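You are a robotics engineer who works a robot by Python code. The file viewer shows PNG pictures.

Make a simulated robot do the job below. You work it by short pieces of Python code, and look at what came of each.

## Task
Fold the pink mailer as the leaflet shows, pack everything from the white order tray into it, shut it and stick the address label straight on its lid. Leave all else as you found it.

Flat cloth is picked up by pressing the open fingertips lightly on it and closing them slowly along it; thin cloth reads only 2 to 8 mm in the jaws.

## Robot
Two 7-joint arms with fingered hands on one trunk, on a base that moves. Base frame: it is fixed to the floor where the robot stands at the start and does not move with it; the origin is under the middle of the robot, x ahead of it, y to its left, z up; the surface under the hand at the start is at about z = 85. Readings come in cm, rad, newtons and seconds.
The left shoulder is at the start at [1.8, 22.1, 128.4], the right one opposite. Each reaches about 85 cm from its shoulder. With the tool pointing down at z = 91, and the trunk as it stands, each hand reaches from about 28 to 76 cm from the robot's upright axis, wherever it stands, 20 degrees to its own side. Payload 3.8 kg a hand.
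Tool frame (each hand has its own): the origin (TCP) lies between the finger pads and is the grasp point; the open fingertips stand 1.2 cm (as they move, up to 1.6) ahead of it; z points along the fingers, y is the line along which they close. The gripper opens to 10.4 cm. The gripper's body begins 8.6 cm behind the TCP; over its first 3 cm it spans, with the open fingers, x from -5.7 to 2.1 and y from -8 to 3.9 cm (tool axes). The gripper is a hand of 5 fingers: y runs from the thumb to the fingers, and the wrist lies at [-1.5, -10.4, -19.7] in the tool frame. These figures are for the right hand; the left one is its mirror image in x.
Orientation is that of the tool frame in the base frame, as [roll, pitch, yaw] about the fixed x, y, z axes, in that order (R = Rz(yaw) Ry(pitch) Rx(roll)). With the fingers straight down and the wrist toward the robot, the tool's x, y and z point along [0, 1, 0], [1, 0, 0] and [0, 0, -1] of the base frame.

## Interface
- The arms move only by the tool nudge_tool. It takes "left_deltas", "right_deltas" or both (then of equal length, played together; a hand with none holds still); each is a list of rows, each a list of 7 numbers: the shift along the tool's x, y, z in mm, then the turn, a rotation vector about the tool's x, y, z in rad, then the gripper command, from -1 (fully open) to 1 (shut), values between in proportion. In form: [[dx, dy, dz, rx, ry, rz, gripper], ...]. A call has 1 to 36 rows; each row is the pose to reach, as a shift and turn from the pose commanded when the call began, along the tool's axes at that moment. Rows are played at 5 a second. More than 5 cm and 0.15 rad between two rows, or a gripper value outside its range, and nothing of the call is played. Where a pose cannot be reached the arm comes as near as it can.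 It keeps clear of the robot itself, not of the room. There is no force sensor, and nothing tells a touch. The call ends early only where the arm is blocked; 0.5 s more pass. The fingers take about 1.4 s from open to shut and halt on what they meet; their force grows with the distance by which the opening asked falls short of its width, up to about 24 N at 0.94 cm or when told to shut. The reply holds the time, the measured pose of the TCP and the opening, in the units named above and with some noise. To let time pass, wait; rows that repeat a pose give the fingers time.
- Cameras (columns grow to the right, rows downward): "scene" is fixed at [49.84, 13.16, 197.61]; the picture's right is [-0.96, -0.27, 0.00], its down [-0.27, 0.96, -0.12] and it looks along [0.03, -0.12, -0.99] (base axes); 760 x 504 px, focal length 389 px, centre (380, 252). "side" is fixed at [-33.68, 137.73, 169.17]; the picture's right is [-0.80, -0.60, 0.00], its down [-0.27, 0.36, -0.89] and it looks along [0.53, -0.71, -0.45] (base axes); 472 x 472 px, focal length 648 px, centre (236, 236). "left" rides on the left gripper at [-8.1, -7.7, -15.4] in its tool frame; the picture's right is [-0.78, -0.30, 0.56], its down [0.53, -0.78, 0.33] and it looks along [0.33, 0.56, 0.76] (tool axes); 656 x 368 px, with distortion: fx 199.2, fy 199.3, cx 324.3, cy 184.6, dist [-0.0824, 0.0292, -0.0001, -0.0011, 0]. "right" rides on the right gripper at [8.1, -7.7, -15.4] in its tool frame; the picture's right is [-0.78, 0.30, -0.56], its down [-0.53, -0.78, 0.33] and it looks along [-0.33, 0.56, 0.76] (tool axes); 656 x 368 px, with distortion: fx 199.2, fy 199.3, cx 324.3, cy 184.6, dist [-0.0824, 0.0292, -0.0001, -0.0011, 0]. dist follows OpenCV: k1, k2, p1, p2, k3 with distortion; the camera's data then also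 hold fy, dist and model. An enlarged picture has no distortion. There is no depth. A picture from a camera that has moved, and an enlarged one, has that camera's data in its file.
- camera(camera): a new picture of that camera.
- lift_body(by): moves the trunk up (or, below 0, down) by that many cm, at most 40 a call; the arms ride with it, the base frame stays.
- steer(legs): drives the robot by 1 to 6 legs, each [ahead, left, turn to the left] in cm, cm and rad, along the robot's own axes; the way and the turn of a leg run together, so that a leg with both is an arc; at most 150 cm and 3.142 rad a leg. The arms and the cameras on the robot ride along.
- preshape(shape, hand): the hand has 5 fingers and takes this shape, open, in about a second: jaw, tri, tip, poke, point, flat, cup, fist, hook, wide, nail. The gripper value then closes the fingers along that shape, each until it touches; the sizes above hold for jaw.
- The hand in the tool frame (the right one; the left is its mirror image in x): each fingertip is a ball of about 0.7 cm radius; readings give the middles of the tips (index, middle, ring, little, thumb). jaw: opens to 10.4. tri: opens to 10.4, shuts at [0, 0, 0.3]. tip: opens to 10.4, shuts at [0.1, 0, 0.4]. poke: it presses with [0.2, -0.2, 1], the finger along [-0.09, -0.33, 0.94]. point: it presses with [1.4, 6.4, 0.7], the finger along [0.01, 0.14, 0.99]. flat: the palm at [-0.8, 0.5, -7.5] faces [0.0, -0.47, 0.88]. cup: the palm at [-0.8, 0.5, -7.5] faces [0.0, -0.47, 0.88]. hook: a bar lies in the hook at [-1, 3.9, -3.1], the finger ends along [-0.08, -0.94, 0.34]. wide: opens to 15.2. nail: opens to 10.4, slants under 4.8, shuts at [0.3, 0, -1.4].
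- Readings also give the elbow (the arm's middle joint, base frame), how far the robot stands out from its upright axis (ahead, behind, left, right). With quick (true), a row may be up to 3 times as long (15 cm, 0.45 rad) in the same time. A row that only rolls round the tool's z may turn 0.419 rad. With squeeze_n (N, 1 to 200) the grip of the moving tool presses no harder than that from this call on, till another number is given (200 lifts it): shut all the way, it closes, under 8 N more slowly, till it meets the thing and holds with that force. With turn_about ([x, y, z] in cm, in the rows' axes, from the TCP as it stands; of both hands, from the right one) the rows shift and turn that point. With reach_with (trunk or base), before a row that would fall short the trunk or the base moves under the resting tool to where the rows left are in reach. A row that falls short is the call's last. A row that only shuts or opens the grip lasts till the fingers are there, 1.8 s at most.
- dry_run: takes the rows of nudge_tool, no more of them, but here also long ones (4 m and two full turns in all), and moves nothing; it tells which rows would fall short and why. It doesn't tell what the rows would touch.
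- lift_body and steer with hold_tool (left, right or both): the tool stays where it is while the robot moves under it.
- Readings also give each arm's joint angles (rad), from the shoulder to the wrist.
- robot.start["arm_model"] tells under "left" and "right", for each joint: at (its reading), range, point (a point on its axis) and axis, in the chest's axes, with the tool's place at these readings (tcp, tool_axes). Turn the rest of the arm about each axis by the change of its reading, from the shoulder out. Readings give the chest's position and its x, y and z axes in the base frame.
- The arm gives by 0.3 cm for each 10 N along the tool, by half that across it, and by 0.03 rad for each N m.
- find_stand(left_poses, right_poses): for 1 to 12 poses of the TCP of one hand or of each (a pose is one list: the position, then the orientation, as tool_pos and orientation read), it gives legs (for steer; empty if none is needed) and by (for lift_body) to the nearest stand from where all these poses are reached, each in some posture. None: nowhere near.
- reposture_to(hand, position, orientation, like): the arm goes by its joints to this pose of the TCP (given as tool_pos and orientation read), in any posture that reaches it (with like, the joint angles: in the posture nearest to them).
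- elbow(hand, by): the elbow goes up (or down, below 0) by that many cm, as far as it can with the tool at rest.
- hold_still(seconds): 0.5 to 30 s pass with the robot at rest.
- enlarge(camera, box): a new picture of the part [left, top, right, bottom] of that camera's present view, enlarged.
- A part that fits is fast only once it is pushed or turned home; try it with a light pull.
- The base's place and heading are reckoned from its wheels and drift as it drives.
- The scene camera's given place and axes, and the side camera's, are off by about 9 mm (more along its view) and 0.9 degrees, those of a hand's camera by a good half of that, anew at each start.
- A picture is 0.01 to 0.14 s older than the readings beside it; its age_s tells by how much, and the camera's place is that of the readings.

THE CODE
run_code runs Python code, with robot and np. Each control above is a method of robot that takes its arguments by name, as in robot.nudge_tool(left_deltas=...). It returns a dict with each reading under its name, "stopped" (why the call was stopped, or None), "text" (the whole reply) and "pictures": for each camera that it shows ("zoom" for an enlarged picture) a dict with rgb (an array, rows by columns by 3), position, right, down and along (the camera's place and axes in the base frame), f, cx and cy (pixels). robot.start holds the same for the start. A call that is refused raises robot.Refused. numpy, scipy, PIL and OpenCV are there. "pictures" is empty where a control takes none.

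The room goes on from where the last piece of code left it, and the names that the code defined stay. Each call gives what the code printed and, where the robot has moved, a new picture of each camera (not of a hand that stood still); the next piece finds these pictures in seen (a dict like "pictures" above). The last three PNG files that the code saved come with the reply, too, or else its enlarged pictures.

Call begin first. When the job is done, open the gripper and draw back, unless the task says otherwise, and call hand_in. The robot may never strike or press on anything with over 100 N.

Request:
begin()

```text
The code runs in /workdir/runs/start0.
time: 0.0
left_tool_pos: [59.47, 16.9, 113.44]
left_orientation: [-3.141, 0.0, 1.57]
left_grip_width: 10.37
left_shape: jaw
left_fingertips: [[-0.6, 5.81, 0.3], [1.09, 5.8, 0.33], [2.78, 5.99, 0.07], [4.28, 5.69, -1.89], [0.04, -5.92, 0.29]]
left_joint angles: [0.885, 0.188, -0.276, 1.599, 0.239, -1.751, 0.281]
left_elbow: [25.64, 26.75, 111.79]
right_tool_pos: [41.72, -20.94, 111.71]
right_orientation: [-3.141, 0.001, 1.572]
right_grip_width: 10.36
right_shape: jaw
right_fingertips: [[0.61, 5.77, 0.29], [-1.08, 5.89, 0.4], [-2.77, 5.95, -0.04], [-4.28, 5.69, -1.92], [-0.08, -5.88, 0.23]]
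right_joint angles: [0.436, 0.415, -0.12, 2.349, 0.412, -2.009, 0.412]
right_elbow: [15.33, -33.65, 104.95]
trunk travel left (down, up): [-35.5, 10.1]
robot x, y, heading: [0.33, 0.04, -0.004]
stands out: [67.0, 32.6, 33.1, 40.3]
chest position: [-2.17, 0.08, 128.35]
chest axes: [[0.9996, 0.0, -0.0288], [0.0, 1.0, 0.0], [0.0288, 0.0, 0.9996]]
at 0 s; pictures: scene, right, left, side
```

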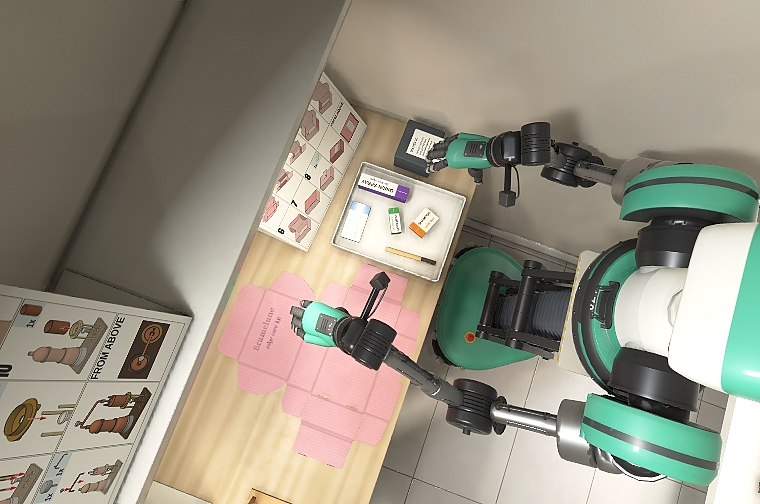

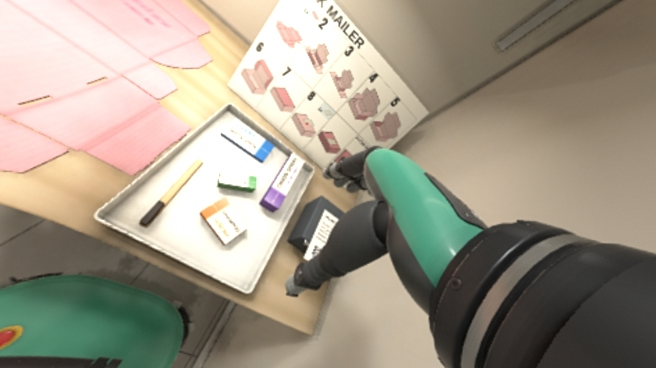

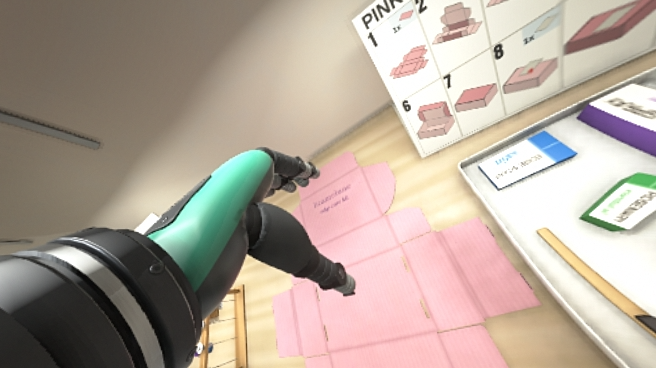

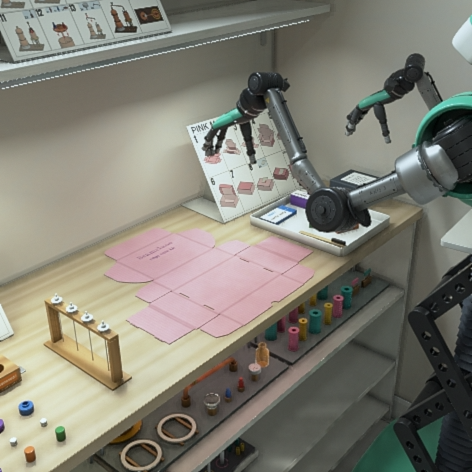

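```python
import numpy as np, cv2
from PIL import Image
print(robot.start.keys())
print(robot.start['arm_model'])
def save(rgb,name): Image.fromarray(np.asarray(rgb).astype(np.uint8)).save(name)
r=robot.enlarge(camera='right',box=[220,0,440,190]); print(r['text']); save(r['pictures']['zoom']['rgb'],'a.png')
print({k:(v if k!='rgb' else v.shape) for k,v in r['pictures']['zoom'].items()})
r=robot.enlarge(camera='side',box=[175,105,315,235]); save(r['pictures']['zoom']['rgb'],'b.png')
r=robot.enlarge(camera='scene',box=[245,65,385,260]); save(r['pictures']['zoom']['rgb'],'c.png')
```

```text
dict_keys(['stopped', 'text', 'time', 'left_tool_pos', 'left_orientation', 'left_grip_width', 'left_shape', 'left_fingertips', 'left_joint angles', 'left_elbow', 'right_tool_pos', 'right_orientation', 'right_grip_width', 'right_shape', 'right_fingertips', 'right_joint angles', 'right_elbow', 'trunk travel left (down, up)', 'robot x, y, heading', 'stands out', 'chest position', 'chest axes', 'pictures', 'arm_model'])
{'left': {'at': [0.88558, 0.18797, -0.27524, 1.59907, 0.23859, -1.75126, 0.28065], 'range': [[-1.15192, 2.96706], [-0.40143, 2.56563], [-2.56563, 2.56563], [0.03491, 2.51327], [-2.86234, 2.86234], [-2.00713, 2.00713], [-3.00197, 3.00197]], 'point': [[3.97, 15.21, 0.03], [3.97, 22.11, 0.02], [10.64, 23.75, -5.42], [28.11, 26.78, -16.01], [36.98, 24.45, -10.13], [50.95, 18.38, 6.17], [54.39, 18.39, 1.87]], 'axis': [[0.0, -1.0, 0.0], [0.6326, 0.0, 0.7745], [-0.7608, -0.1869, 0.6215], [-0.0326, -0.9454, -0.3243], [-0.6263, 0.2722, -0.7305], [-0.2157, -0.961, -0.1731], [-0.6245, -0.0005, 0.781]], 'slides': [False, False, False, False, False, False, False], 'tcp': [61.96, 16.89, -13.25], 'tool_axes': [[-0.0006, 1.0, 0.0001], [0.9996, 0.0006, 0.0287], [0.0287, 0.0001, -0.9996]]},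 'right': {'at': [0.43686, 0.41626, -0.12043, 2.34904, 0.41103, -2.00887, 0.41137], 'range': [[-1.15192, 2.96706], [-0.40143, 2.56563], [-2.56563, 2.56563], [0.03491, 2.51327], [-2.86234, 2.86234], [-2.00713, 2.00713], [-3.00197, 3.00197]], 'point': [[3.97, -15.21, 0.03], [3.97, -22.11, 0.03], [7.36, -25.65, -7.23], [18.0, -33.59, -23.06], [24.75, -30.41, -15.11], [33.3, -22.34, 3.84], [36.74, -22.34, -0.45]], 'axis': [[0.0, -1.0, 0.0], [-0.906, 0.0, -0.4234], [0.3872, -0.4043, -0.8286], [-0.061, -0.908, 0.4145], [0.3834, 0.3621, 0.8496], [0.3123, -0.9166, 0.2498], [0.6245, 0.0, -0.781]], 'slides': [False, False, False, False, False, False, False], 'tcp': [44.31, -20.84, -15.57], 'tool_axes': [[0.0, 1.0, 0.0], [0.9996, 0.0, 0.0288], [0.0288, 0.0, -0.9996]]}}
1.85 times; it has an f, cx and cy of its own
{'position': array([ 33.94, -12.68, 126.94]), 'right': array([ 0.2953, -0.7763,  0.5568]), 'down': array([-0.7776, -0.5339, -0.332 ]), 'along': array([ 0.555 , -0.3349, -0.7613]), 'f': 368.3, 'cx': 315.8, 'cy': 362.6, 'age_s': 0.043, 'rgb': (373, 656, 3)}
at 0 s; pictures: a.png, b.png, c.png
```

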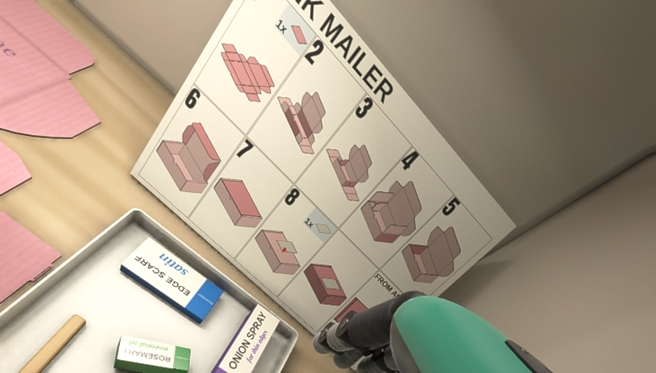

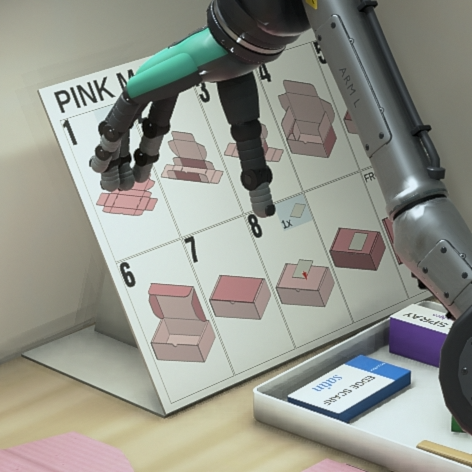

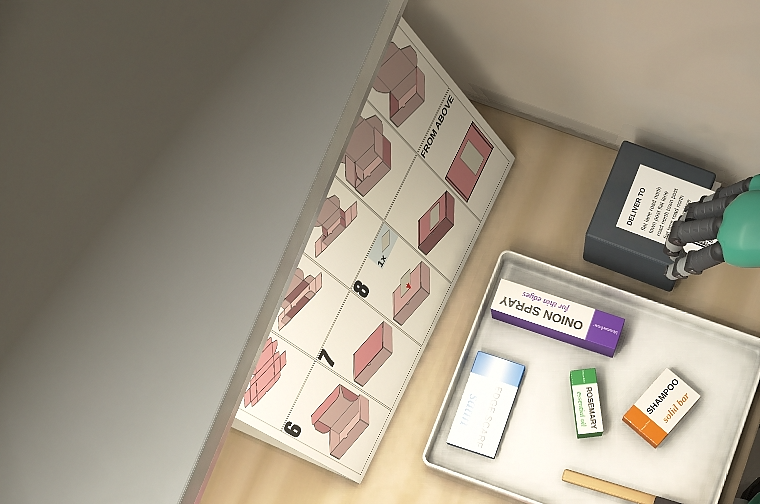

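```python
from scipy.spatial.transform import Rotation as Rot
def zoom(cam,box,name=None):
    r=robot.enlarge(camera=cam,box=[int(b) for b in box]); p=r['pictures']['zoom']
    if name: save(p['rgb'],name)
    return p
zoom('right',[270,10,345,80],'a.png'); zoom('right',[320,55,420,150],'b.png'); zoom('right',[235,50,335,140],'c.png')
```

```text
at 0 s; pictures: a.png, b.png, c.png
```

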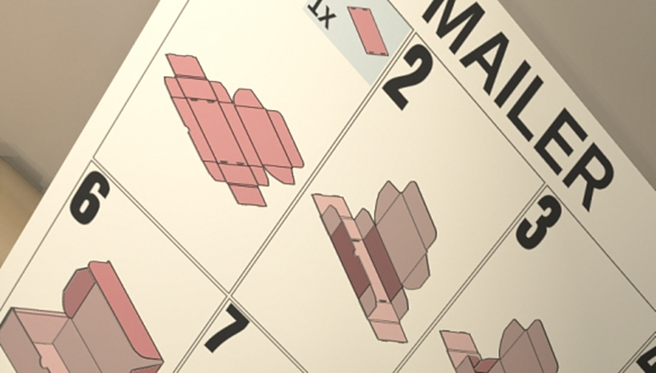

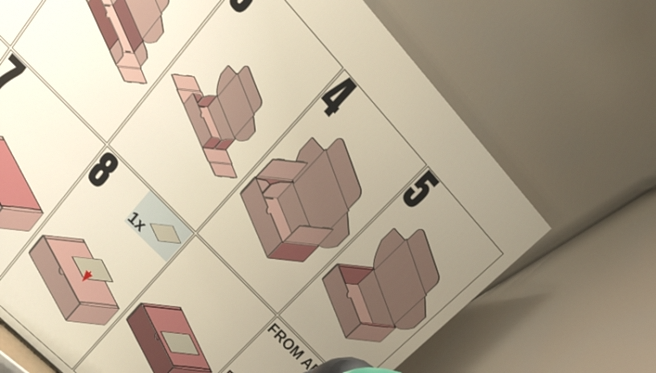

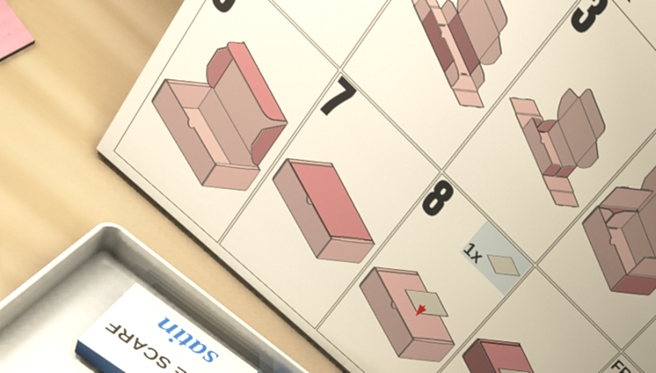

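```python
S=dict(robot.start)
def upd(r):
    for k,v in r.items():
        if k not in('pictures',): S[k]=v
    return r
def rpy2R(o): return Rot.from_euler('xyz',o).as_matrix()
def R2rpy(R): return Rot.from_matrix(R).as_euler('xyz')
def pose(h): return np.array(S[h+'_tool_pos'],float), rpy2R(S[h+'_orientation'])
def ray(p,u,v):
    if 'dist' in p and p['dist'] is not None and np.any(np.array(p['dist'])!=0):
        K=np.array([[p['f'],0,p['cx']],[0,p.get('fy',p['f']),p['cy']],[0,0,1.]])
        xy=cv2.undistortPoints(np.array([[[u,v]]],float),K,np.array(p['dist'],float))[0,0]
    else: xy=[(u-p['cx'])/p['f'],(v-p['cy'])/p['f']]
    d=xy[0]*np.array(p['right'])+xy[1]*np.array(p['down'])+np.array(p['along'])
    return np.array(p['position'],float),d/np.linalg.norm(d)
def onz(p,u,v,z):
    o,d=ray(p,u,v); return o+d*(z-o[2])/d[2]
def proj(p,X):
    X=np.atleast_2d(np.array(X,float))-np.array(p['position'])
    c=np.stack([X@np.array(p['right']),X@np.array(p['down']),X@np.array(p['along'])],1)
    x=c[:,0]/c[:,2]; y=c[:,1]/c[:,2]
    if 'dist' in p and p['dist'] is not None:
        k1,k2,p1,p2,k3=p['dist']; r2=x*x+y*y; f=1+k1*r2+k2*r2*r2+k3*r2**3
        x,y=x*f+2*p1*x*y+p2*(r2+2*x*x), y*f+p1*(r2+2*y*y)+2*p2*x*y
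    return np.stack([p['cx']+p['f']*x,p['cy']+p.get('fy',p['f'])*y],1)
def tri(obs):
    A=np.zeros((3,3));b=np.zeros(3)
    for p,u,v in obs:
        o,d=ray(p,u,v);M=np.eye(3)-np.outer(d,d);A+=M;b+=M@o
    X=np.linalg.solve(A,b)
    return X,[float(np.linalg.norm(np.cross(X-ray(p,u,v)[0],ray(p,u,v)[1]))) for p,u,v in obs]
P0=robot.start['pictures']
np.set_printoptions(precision=2,suppress=True,linewidth=160)
sc=P0['scene']; sd=P0['side']
for n,(u,v) in dict(blankL=(345,468),blankLb=(293,452),lid1=(218,348),lid2=(241,288),edge1=(372,497),edge2=(474,190),tray1=(333,243),tray2=(437,282),tray3=(466,198),tray4=(362,162),leaf1=(308,252),leaf2=(367,126)).items(): print(n,onz(sc,u,v,85))
for n,(u,v) in dict(cr1=(112,392),cr2=(43,342),cr3=(132,378),wall=(100,240),bl=(170,344)).items(): print(n,onz(sd,u,v,85))
print('shelf',tri([(sc,305,120),(sd,250,15)]))
for z in (130,135,140,145,150): print(z,onz(sc,305,110,z),onz(sc,200,375,z),onz(sd,100,60,z),onz(sd,330,8,z))
```

```text
blankL [46.76 59.9  85.  ]
blankLb [61.68 59.75 85.  ]
lid1 [90.38 38.73 85.  ]
lid2 [89.35 20.86 85.  ]
edge1 [37.64 65.07 85.  ]
edge2 [ 31.54 -25.4   85.  ]
tray1 [67.47  1.15 85.  ]
tray2 [35.28  4.01 85.  ]
tray3 [ 33.24 -22.4   85.  ]
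tray4 [ 66.02 -24.77  85.  ]
leaf1 [73.75  5.65 85.  ]
leaf2 [ 67.65 -36.08  85.  ]
cr1 [44.74 73.13 85.  ]
cr2 [68.67 70.74 85.  ]
cr3 [44.62 67.8  85.  ]
wall [94.89 30.1  85.  ]
bl [46.13 54.79 85.  ]
shelf (array([ 68.63,  -7.92, 143.77]), [1.6152622958620833, 1.615262295862109])
130 [ 72.33 -16.31 130.  ] [ 75.7   33.56 130.  ] [110.36  10.15 130.  ] [ 110.53 -123.16  130.  ]
135 [ 70.66 -14.13 135.  ] [ 73.78  32.05 135.  ] [ 91.97  26.44 135.  ] [ 92.12 -89.86 135.  ]
140 [ 69.   -11.95 140.  ] [ 71.87  30.55 140.  ] [ 73.59  42.72 140.  ] [ 73.71 -56.55 140.  ]
145 [ 67.34  -9.77 145.  ] [ 69.96  29.04 145.  ] [ 55.2   59.01 145.  ] [ 55.31 -23.25 145.  ]
150 [ 65.67  -7.59 150.  ] [ 68.05  27.53 150.  ] [ 36.81  75.29 150.  ] [ 36.9   10.05 150.  ]
at 0 s; pictures: none, as the robot has not moved
```

```python
from scipy.spatial.transform import Slerp
CMD={h:pose(h) for h in('left','right')}
GR={'left':-1.,'right':-1.}
RD=np.array([[0,1,0],[1,0,0],[0,0,-1.]]).T
def Rz(a): return Rot.from_euler('z',a,degrees=True).as_matrix()
def Ry(a): return Rot.from_euler('y',a,degrees=True).as_matrix()
def Rx(a): return Rot.from_euler('x',a,degrees=True).as_matrix()
def sync(h=None):
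    for k in([h] if h else ['left','right']): CMD[k]=pose(k)
def w2g(w): return float(np.clip(1-2*w/10.4,-1,1))
def _norm(h,wps):
    if isinstance(wps,tuple): wps=[wps]
    p,R=CMD[h]; g=GR[h]; out=[(p,R,g)]
    for w in wps:
        w=tuple(w)+(None,)*(3-len(w))
        p=p if w[0] is None else np.array(w[0],float); R=R if w[1] is None else np.array(w[1]); g=g if w[2] is None else w[2]
        out.append((p,R,g))
    return out
def plan(left=None,right=None,step=3.0,astep=0.12):
    W={h:_norm(h,w) for h,w in(('left',left),('right',right)) if w is not None}
    n=max(len(w) for w in W.values())
    for h in W:
        while len(W[h])<n: W[h].append(W[h][-1])
    out={h:[] for h in W}
    for i in range(1,n):
        k=1
        for h,w in W.items():
            d=np.linalg.norm(w[i][0]-w[i-1][0]); a=Rot.from_matrix(w[i-1][1].T@w[i][1]).magnitude()
            k=max(k,int(np.ceil(d/step-1e-6)),int(np.ceil(a/astep-1e-6)))
        for h,w in W.items():
            rv=Rot.from_matrix(w[i-1][1].T@w[i][1]).as_rotvec()
            for j in range(1,k+1):
                t=j/k
                out[h].append((w[i-1][0]*(1-t)+w[i][0]*t, w[i-1][1]@Rot.from_rotvec(rv*t).as_matrix(), w[i-1][2]*(1-t)+w[i][2]*t))
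    return out
def rows_of(h,seq):
    p0,R0=CMD[h]
    return [[*map(float,R0.T@(p-p0)*10),*map(float,Rot.from_matrix(R0.T@R).as_rotvec()),float(g)] for p,R,g in seq]
def status(hs=('left','right')):
    for h in hs:
        p,R=pose(h); print(h,'pos',p,'err',p-CMD[h][0],'aerr %.3f'%Rot.from_matrix(R.T@CMD[h][1]).magnitude(),'w',S[h+'_grip_width'],'elb',S[h+'_elbow'],'q',np.array(S[h+'_joint angles']))
def go(left=None,right=None,step=3.0,astep=0.12,quiet=False,**kw):
    out=plan(left,right,step,astep); n=len(next(iter(out.values()))); ok=True
    for i in range(0,n,36):
        args={h+'_deltas':rows_of(h,s[i:i+36]) for h,s in out.items()}
        r=upd(robot.nudge_tool(**args,**kw))
        for h,s in out.items():
            last=s[i:i+36][-1]; CMD[h]=(last[0],last[1]); GR[h]=last[2]
        if r['stopped']:
            print('STOPPED:',r['stopped']); print(r['text'][:600]); ok=False
            status(list(out)); 
            for h in out: sync(h)
            return False
    if not quiet: status(list(out))
    return ok
def dry(left=None,right=None,step=4.5,astep=0.14):
    out={h:_norm(h,w)[1:] for h,w in(('left',left),('right',right)) if w is not None}
    r=robot.dry_run(**{h+'_deltas':rows_of(h,s) for h,s in out.items()})
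    print(r['text']); return r
def cam(c,name=None):
    p=robot.camera(camera=c)['pictures'][c]
    if name: save(p['rgb'],name)
    return p
r=dry(left=([40,62,120],Rz(35)@RD))
r=robot.nudge_tool(left_deltas=[[0,0,-20,0,0,0,-1]]); upd(r); print(r['text']); sync()
```

```text
every row is in reach
left fingertips at the last pose, as now bent (base frame): [[45.0, 64.8, 119.7], [44.1, 66.2, 119.6], [43.2, 67.7, 120.0], [42.1, 68.8, 121.9], [35.0, 58.6, 119.8]]
time: 0.6
left_tool_pos: [59.29, 16.8, 115.29]
left_orientation: [-3.141, -0.001, 1.572]
left_grip_width: 10.38
left_shape: jaw
left_fingertips: [[-0.6, 5.81, 0.3], [1.09, 5.8, 0.33], [2.78, 5.99, 0.07], [4.28, 5.69, -1.89], [0.04, -5.92, 0.29]]
left_joint angles: [0.939, 0.218, -0.309, 1.592, 0.286, -1.778, 0.312]
left_elbow: [26.49, 27.68, 112.86]
right_tool_pos: [41.74, -20.92, 111.69]
right_orientation: [-3.141, 0.001, 1.572]
right_grip_width: 10.36
right_shape: jaw
right_fingertips: [[0.61, 5.77, 0.29], [-1.08, 5.89, 0.4], [-2.77, 5.95, -0.04], [-4.28, 5.69, -1.92], [-0.08, -5.88, 0.23]]
right_joint angles: [0.435, 0.417, -0.12, 2.347, 0.41, -2.005, 0.412]
right_elbow: [15.04, -33.66, 104.84]
left joints allow a turn about the tool's z of: [1.745, -0.698]
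trunk travel left (down, up): [-35.5, 10.1]
robot x, y, heading: [0.33, 0.04, -0.004]
stands out: [67.0, 32.6, 34.1, 40.3]
chest position: [-2.19, 0.09, 128.4]
chest axes: [[0.9996, 0.0, -0.0284], [0.0, 1.0, -0.0001], [0.0284, 0.0001, 0.9996]]
at 1 s; pictures: scene, left, side
```

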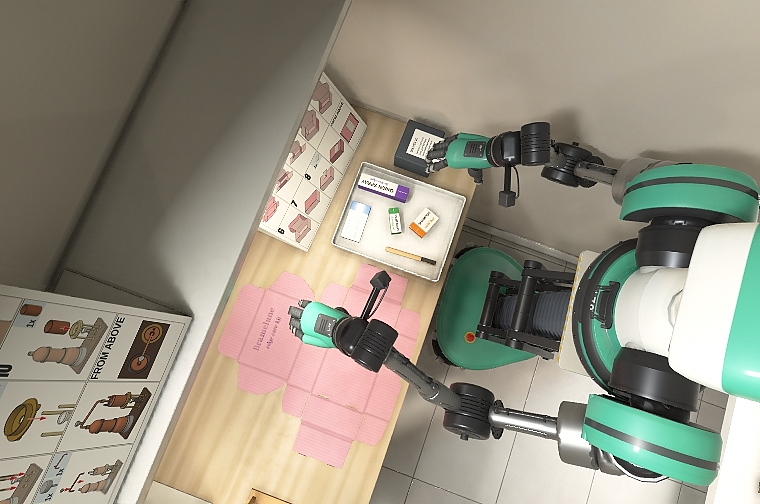

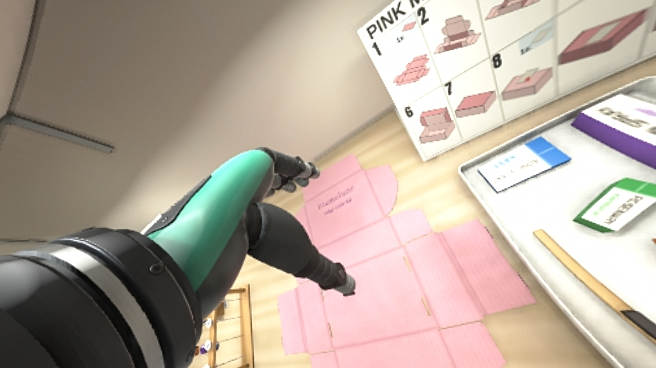

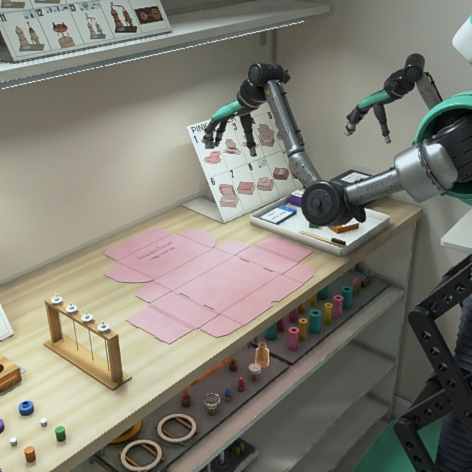

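```python
pL0=zoom('left',[370,0,560,150],'a.png')
go(left=([30,66,120],Rz(45)@RD),step=4.5)
B1=zoom('scene',[190,245,520,475],'b.png'); B2=zoom('side',[95,215,325,355],'c.png')
```

```text
left pos [ 29.99  65.98 120.  ] err [-0.01 -0.02  0.  ] aerr 0.003 w 10.38 elb [3.29, 48.62, 114.83] q [ 0.02  1.02  0.99  1.77  0.69 -1.86  0.2 ]
at 4 s; pictures: scene, left, side, a.png, b.png, c.png
```

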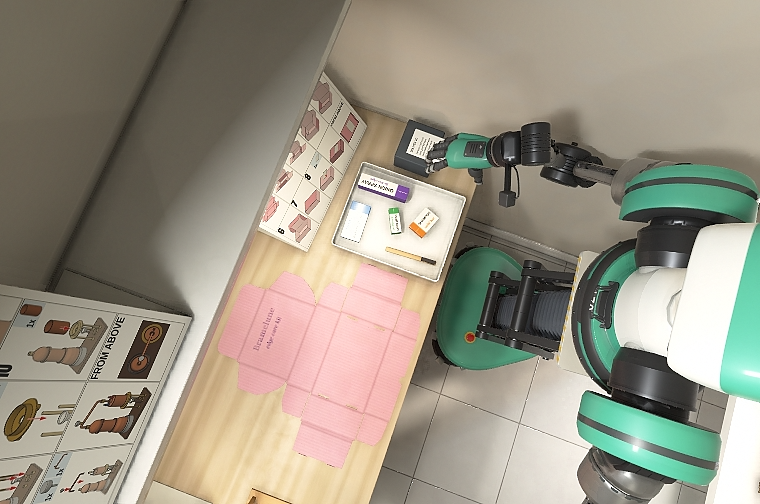

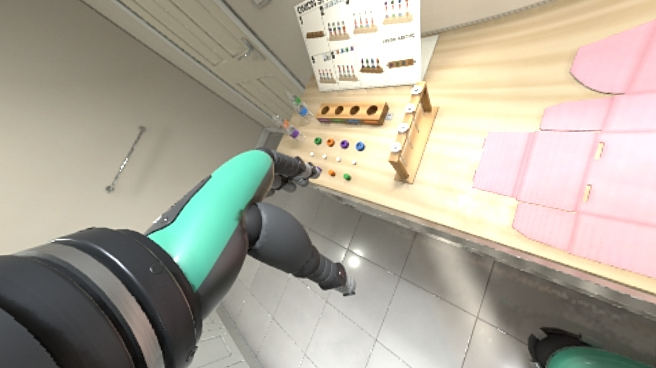

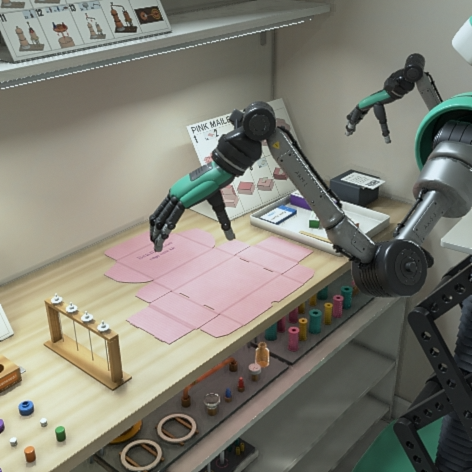

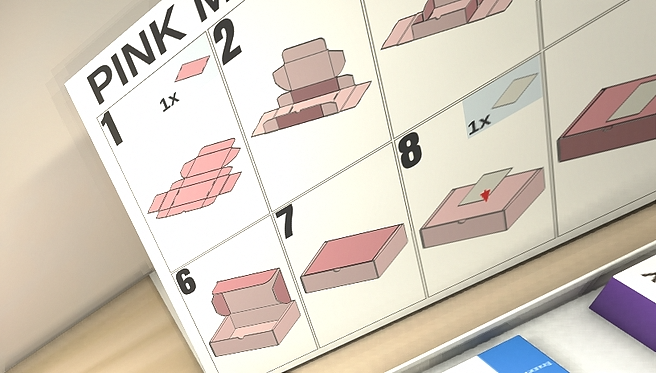

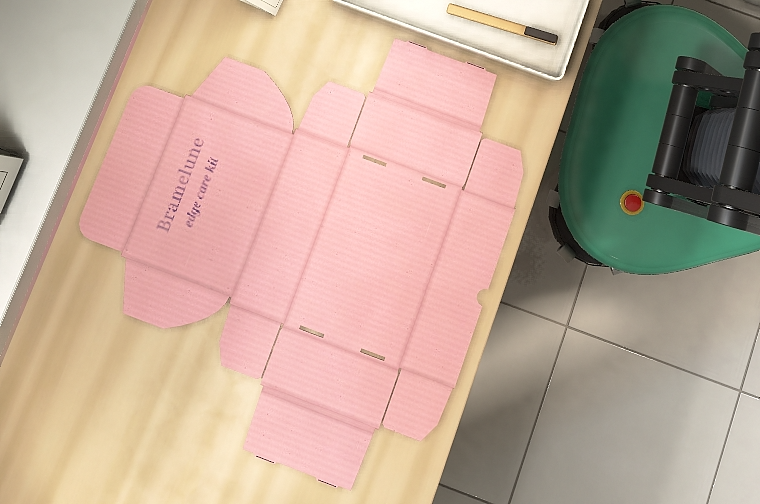

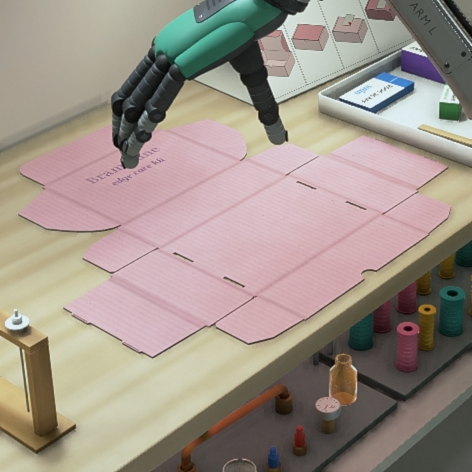

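```python
def ortho(p,xr,yr,z,ppc=12,name=None,grid=5):
    xs=np.arange(xr[1],xr[0],-1/ppc); ys=np.arange(yr[1],yr[0],-1/ppc)
    Y,X=np.meshgrid(ys,xs); P=np.stack([X.ravel(),Y.ravel(),np.full(X.size,z)],1)
    uv=proj(p,P).astype(np.float32)
    im=cv2.remap(np.asarray(p['rgb']).astype(np.uint8),uv[:,0].reshape(X.shape),uv[:,1].reshape(X.shape),cv2.INTER_CUBIC).copy()
    if grid:
        ov=im.copy()
        for x in np.arange(np.ceil(xr[0]/grid)*grid,xr[1],grid):
            r=int(round((xr[1]-x)*ppc)); cv2.line(ov,(0,r),(im.shape[1],r),(0,0,255),1); cv2.putText(im,'%g'%x,(2,r-2),0,0.4,(0,0,200),1); cv2.putText(ov,'%g'%x,(2,r-2),0,0.4,(0,0,200),1)
        for y in np.arange(np.ceil(yr[0]/grid)*grid,yr[1],grid):
            c=int(round((yr[1]-y)*ppc)); cv2.line(ov,(c,0),(c,im.shape[0]),(0,0,255),1); cv2.putText(im,'%g'%y,(c+2,12),0,0.4,(0,0,200),1); cv2.putText(ov,'%g'%y,(c+2,12),0,0.4,(0,0,200),1)
        im=cv2.addWeighted(im,0.75,ov,0.25,0)
    if name: save(im,name)
    return im
ortho(B1,(30,95),(0,66),85,15,'a.png')
ortho(B2,(30,95),(0,66),85,15,'b.png')
# leaflet from right camera
pr=cam('right')
def planeview(cams,O,U,V,w,h):
    uu,vv=np.meshgrid(np.linspace(0,1,w),np.linspace(0,1,h)); P=O+uu.reshape(-1,1)*U+vv.reshape(-1,1)*V
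    out=np.zeros((h,w,3),np.uint8)
    for p in cams:
        uv=proj(p,P).astype(np.float32); H,W=p['rgb'].shape[:2]
        m=((uv[:,0]>2)&(uv[:,0]<W-3)&(uv[:,1]>2)&(uv[:,1]<H-3)).reshape(h,w)
        im=cv2.remap(np.asarray(p['rgb']).astype(np.uint8),uv[:,0].reshape(h,w),uv[:,1].reshape(h,w),cv2.INTER_CUBIC); out[m]=im[m]
    return out
a=onz(pr,228,85,85.3); print(a)
b,_=tri([(pr,429,115),(sc,323,70)]); print(b,_)
c,_=tri([(P0['left'],352,19),(sd,186,126)]); print(c,_)
d=onz(sc,367,126,85.3); print(d, onz(sc,308,252,85.3))
zs=[zoom('right',[x,y,x+100,y+56]) for x in(220,285,350) for y in(0,40,80,120)]
save(planeview(zs,c,(b-c),(a-c),1400,850),'c.png')
```

```text
[72.8   3.11 85.3 ]
[ 76.84 -35.87 112.05] [1.0459035354733957, 1.0459035354733972]
[ 85.8    1.9  112.94] [0.05614021950975304, 0.05614021950976357]
[ 67.61 -35.95  85.3 ] [73.69  5.67 85.3 ]
at 4 s; pictures: a.png, b.png, c.png
```

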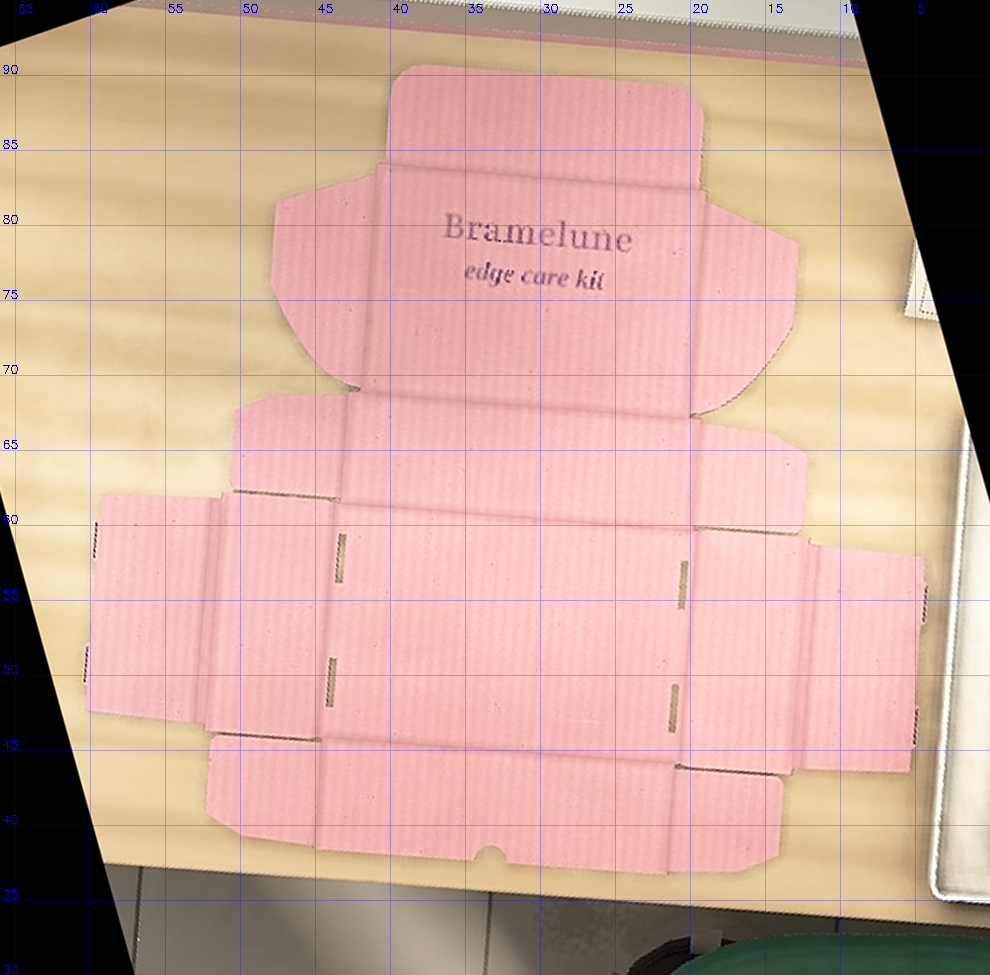

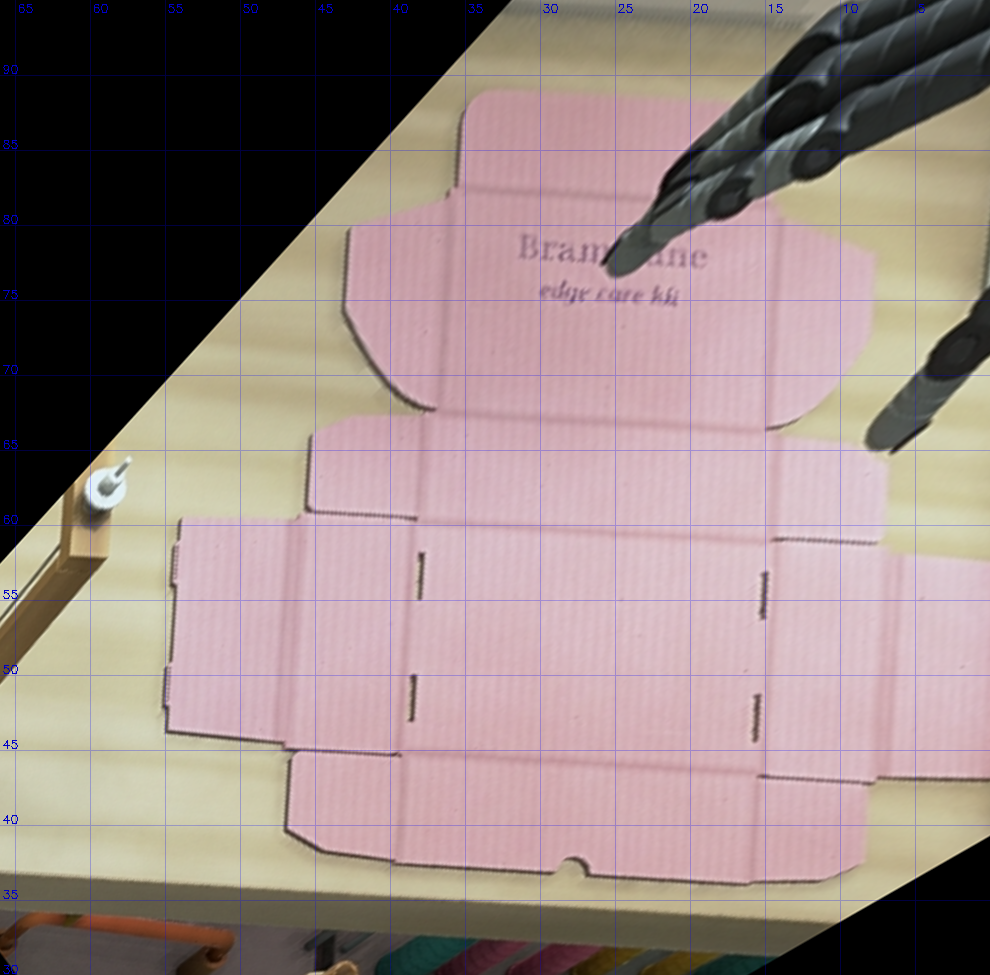

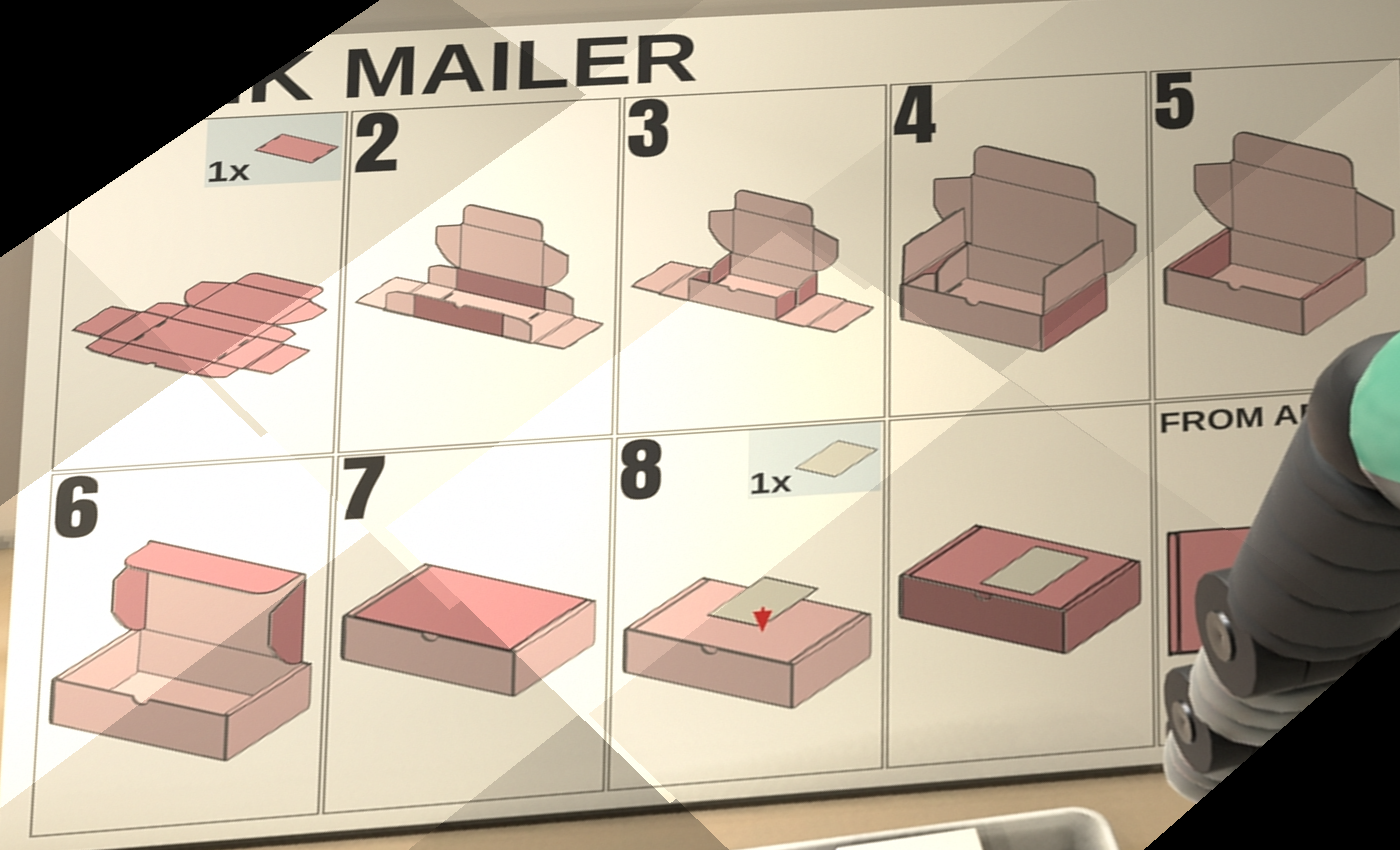

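```python
for z in(5,15,25): print(z,onz(sc,437,335,z),onz(sc,450,262,z),onz(sc,470,372,z))
def tips(h):
    p,R=pose(h); return p+np.array(S[h+'_fingertips'])@R.T
def mark(p,X,name=None,r=4,col=(255,0,0),im=None):
    im=np.asarray(p['rgb']).astype(np.uint8).copy() if im is None else im
    for u,v in proj(p,X):
        if abs(u)<5000 and abs(v)<5000: cv2.circle(im,(int(round(u)),int(round(v))),r,col,1)
    if name: save(im,name)
    return im
def zoomat(c,X,half,name=None):
    p0=P0[c] if c in('scene','side') else cam(c)
    H,W=p0['rgb'].shape[:2]
    u,v=proj(p0,X)[0]; hw=half; hh=half*H/W
    u=np.clip(u,hw,W-hw); v=np.clip(v,hh,H-hh)
    return zoom(c,[u-hw,v-hh,u+hw,v+hh],name)
z1=zoomat('side',tips('left').mean(0),70); mark(z1,tips('left'),'a.png')
z2=zoomat('side',tips('right').mean(0),40); mark(z2,tips('right'),'b.png')
z3=zoomat('scene',tips('right').mean(0),64); mark(z3,tips('right'),'c.png')
```

```text
5 [18.47 22.43  5.  ] [ 21.2  -13.85   5.  ] [-1.22 35.09  5.  ]
15 [20.1  21.95 15.  ] [ 22.69 -12.44  15.  ] [ 1.43 33.95 15.  ]
25 [21.73 21.46 25.  ] [ 24.17 -11.04  25.  ] [ 4.08 32.81 25.  ]
at 4 s; pictures: a.png, b.png, c.png
```

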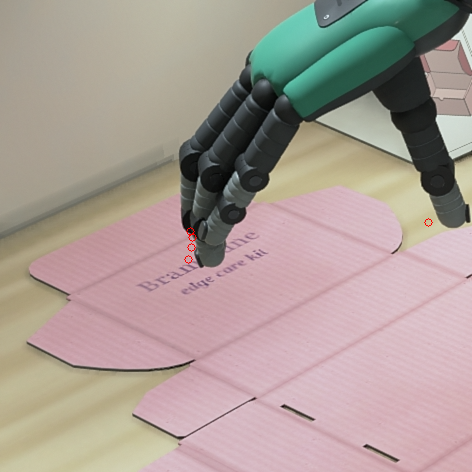

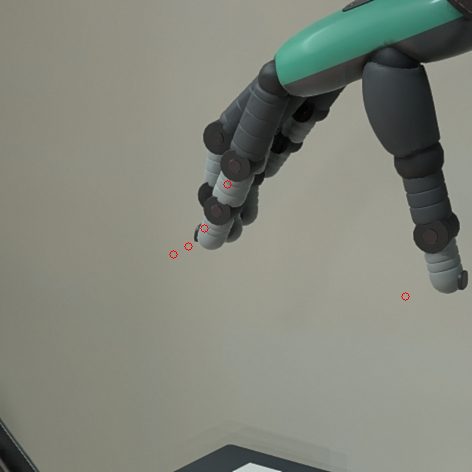

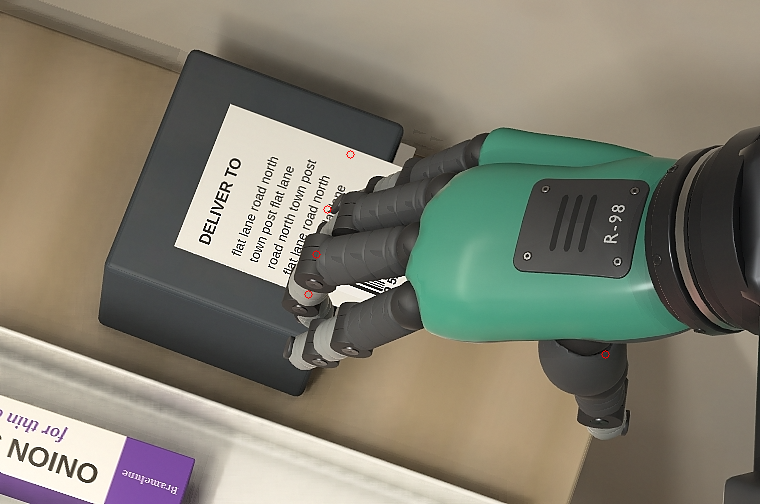

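```python
go(left=([42,30,116],Rz(0)@RD),right=([42,-21,116],RD),step=4.5)
r=upd(robot.steer(legs=[[0,0,-0.075],[0,30,0]])); print(r['text']); sync()
```

```text
STOPPED: stopped in row 5 (right hand): the arm was blocked; the commanded pose is now the measured one
time: 5.3
left_tool_pos: [34.49, 53.22, 118.25]
left_orientation: [3.141, -0.002, 2.053]
left_grip_width: 10.38
left_shape: jaw
left_fingertips: [[-0.6, 5.81, 0.3], [1.09, 5.8, 0.33], [2.78, 5.99, 0.07], [4.28, 5.69, -1.89], [0.04, -5.92, 0.29]]
left_joint angles: [-0.075, 0.993, 0.846, 2.087, 0.916, -1.84, 0.37]
left_elbow: [2.14, 48.25, 114.19]
right_tool_pos: [41.7, -19.69, 113.33]
right_orientation: [-3.139, 0.0, 1.574]
right_grip_width: 10.36
right_shape: jaw
right_fingertips: [[0.61, 5.77, 0.29], [-1.08, 5.89, 0.4], [-2.77, 5.95, -0.04], [-4.28, 5.69, -1.92], [-0.08, -5.88, 0.23]]
right_
left pos [ 34.49  53.22 118.25] err [-7.51 23.22  2.25] aerr 0.482 w 10.38 elb [2.14, 48.25, 114.19] q [-0.07  0.99  0.85  2.09  0.92 -1.84  0.37]
right pos [ 41.7  -19.69 113.33] err [-0.3   1.31 -2.67] aerr 0.004 w 10.36 elb [16.65, -35.75, 106.93] q [ 0.52  0.51 -0.17  2.33  0.53 -2.01  0.52]
time: 8.3
left_tool_pos: [34.53, 53.05, 118.33]
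left_orientation: [3.139, -0.004, 2.055]
left_grip_width: 10.38
left_shape: jaw
left_fingertips: [[-0.6, 5.81, 0.3], [1.09, 5.8, 0.33], [2.78, 5.99, 0.07], [4.28, 5.69, -1.89], [0.04, -5.92, 0.29]]
left_joint angles: [-0.075, 0.995, 0.848, 2.086, 0.916, -1.84, 0.37]
left_elbow: [2.14, 48.25, 114.19]
right_tool_pos: [41.57, -19.77, 113.44]
right_orientation: [-3.139, 0.0, 1.574]
right_grip_width: 10.36
right_shape: jaw
right_fingertips: [[0.61, 5.77, 0.29], [-1.08, 5.89, 0.4], [-2.77, 5.95, -0.04], [-4.28, 5.69, -1.92], [-0.08, -5.88, 0.23]]
right_joint angles: [0.518, 0.508, -0.171, 2.334, 0.527, -2.012, 0.518]
right_elbow: [16.78, -35.25, 106.91]
trunk travel left (down, up): [-35.5, 10.1]
robot x, y, heading: [0.16, 0.16, -0.004]
stands out: [49.3, 32.6, 60.4, 42.5]
chest position: [-2.42, 0.86, 128.52]
chest axes: [[0.9996, 0.0004, -0.0269], [-0.0005, 1.0, -0.0056], [0.0269, 0.0056, 0.9996]]
stopped in leg 1: the robot was blocked (the scanner: something stands in an arm's way); the commanded pose is now the measured one
at 8 s; pictures: scene, right, left, side
```

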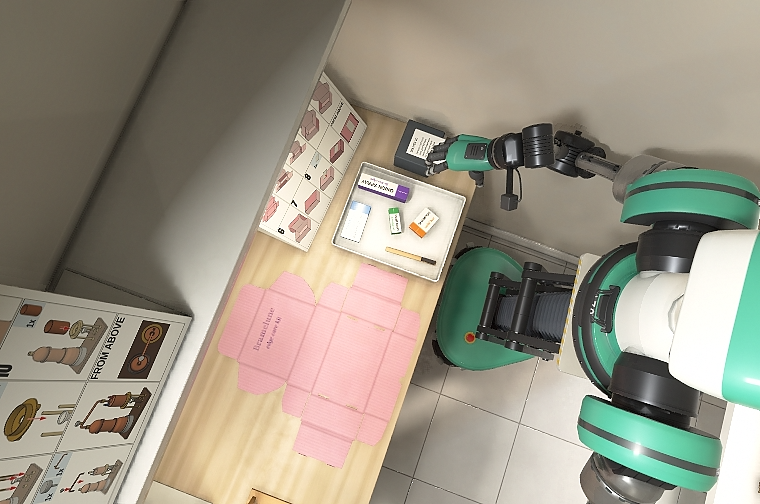

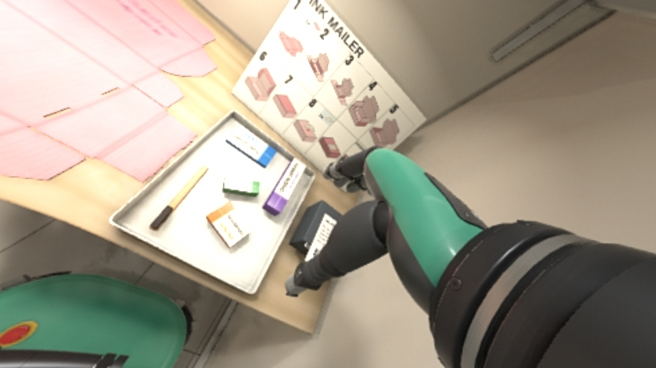

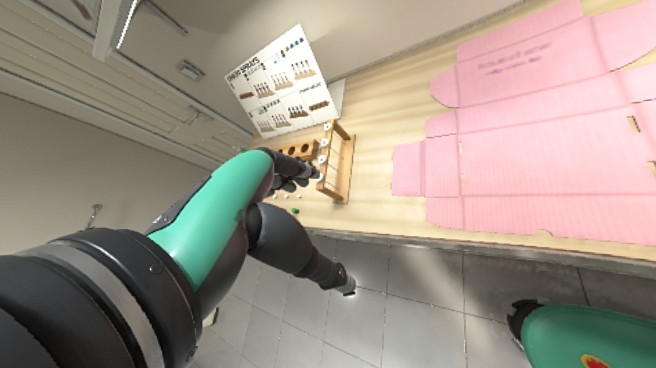

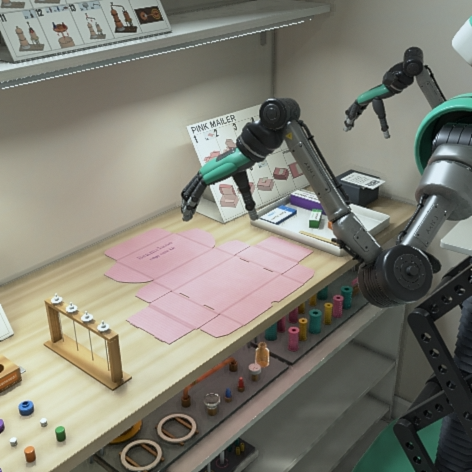

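```python
r=upd(robot.steer(legs=[[0,10,0]])); print(r['text']); sync()
_go=go
class Stop(Exception): pass
def go(*a,**k):
    if not _go(*a,**k): raise Stop('stopped')
```

```text
time: 10.2
left_tool_pos: [34.71, 62.38, 118.6]
left_orientation: [3.137, -0.008, 2.052]
left_grip_width: 10.38
left_shape: jaw
left_fingertips: [[-0.6, 5.81, 0.3], [1.09, 5.8, 0.33], [2.78, 5.99, 0.07], [4.28, 5.69, -1.89], [0.04, -5.92, 0.29]]
left_joint angles: [-0.075, 0.995, 0.846, 2.086, 0.916, -1.84, 0.37]
left_elbow: [2.55, 58.0, 114.37]
right_tool_pos: [41.9, -10.5, 113.06]
right_orientation: [-3.136, -0.006, 1.575]
right_grip_width: 10.36
right_shape: jaw
right_fingertips: [[0.61, 5.77, 0.29], [-1.08, 5.89, 0.4], [-2.77, 5.95, -0.04], [-4.28, 5.69, -1.92], [-0.08, -5.88, 0.23]]
right_joint angles: [0.52, 0.51, -0.171, 2.334, 0.527, -2.014, 0.518]
right_elbow: [16.49, -26.09, 107.06]
trunk travel left (down, up): [-35.5, 10.1]
robot x, y, heading: [-0.01, 10.15, 0.006]
stands out: [49.4, 32.6, 59.7, 43.1]
chest position: [-2.04, 9.92, 128.42]
chest axes: [[0.9996, 0.0002, -0.0286], [-0.0002, 1.0, 0.0008], [0.0286, -0.0007, 0.9996]]
at 10 s; pictures: scene, right, left, side
```

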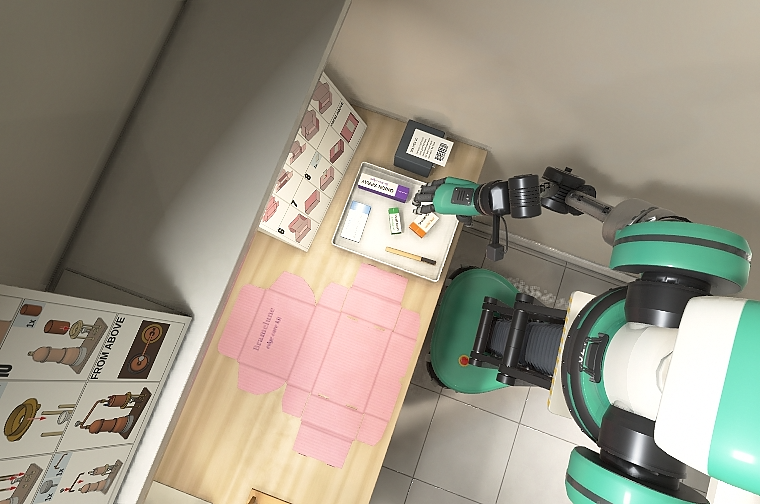

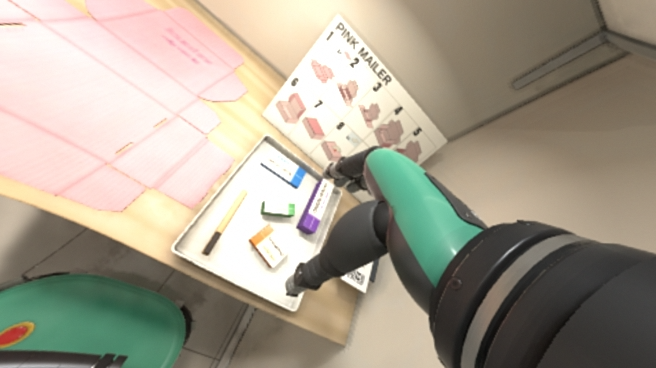

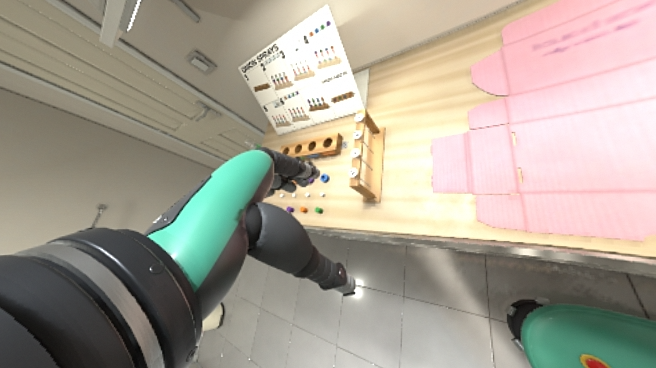

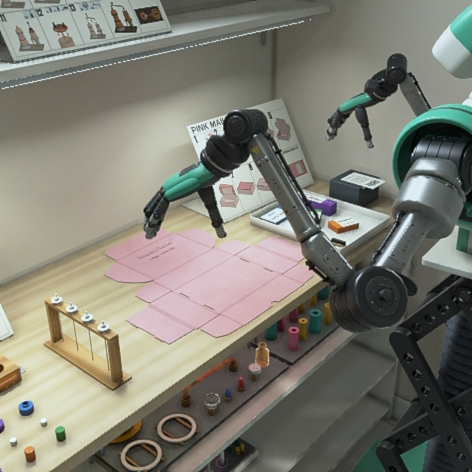

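```python
go(left=([46,38,116],Rz(0)@RD),step=4.5)
r=upd(robot.steer(legs=[[1.5,22,0],[0,0,-0.082]])); print(r['text']); sync()
```

```text
left pos [ 45.93  38.04 116.1 ] err [-0.07  0.04  0.1 ] aerr 0.007 w 10.38 elb [13.8, 57.04, 118.77] q [ 0.74  1.06 -0.34  2.13  1.   -1.64  0.64]
time: 14.7
left_tool_pos: [49.63, 55.91, 116.03]
left_orientation: [-3.139, -0.002, 1.491]
left_grip_width: 10.38
left_shape: jaw
left_fingertips: [[-0.6, 5.81, 0.3], [1.09, 5.8, 0.33], [2.78, 5.99, 0.07], [4.28, 5.69, -1.89], [0.04, -5.92, 0.29]]
left_joint angles: [0.735, 1.065, -0.333, 2.128, 1.011, -1.634, 0.641]
left_elbow: [18.6, 77.72, 118.6]
right_tool_pos: [41.39, 7.86, 113.04]
right_orientation: [-3.136, -0.004, 1.49]
right_grip_width: 10.36
right_shape: jaw
right_fingertips: [[0.61, 5.77, 0.29], [-1.08, 5.89, 0.4], [-2.77, 5.95, -0.04], [-4.28, 5.69, -1.92], [-0.08, -5.88, 0.23]]
right_joint angles: [0.522, 0.51, -0.171, 2.334, 0.529, -2.014, 0.518]
right_elbow: [15.1, -5.29, 107.09]
trunk travel left (down, up): [-35.5, 10.2]
robot x, y, heading: [1.6, 31.99, -0.085]
stands out: [53.7, 32.7, 55.1, 43.1]
chest position: [-0.68, 31.88, 128.4]
chest axes: [[0.9963, -0.0813, -0.029], [0.0814, 0.9967, 0.0006], [0.0288, -0.0029, 0.9996]]
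at 15 s; pictures: scene, right, left, side
```

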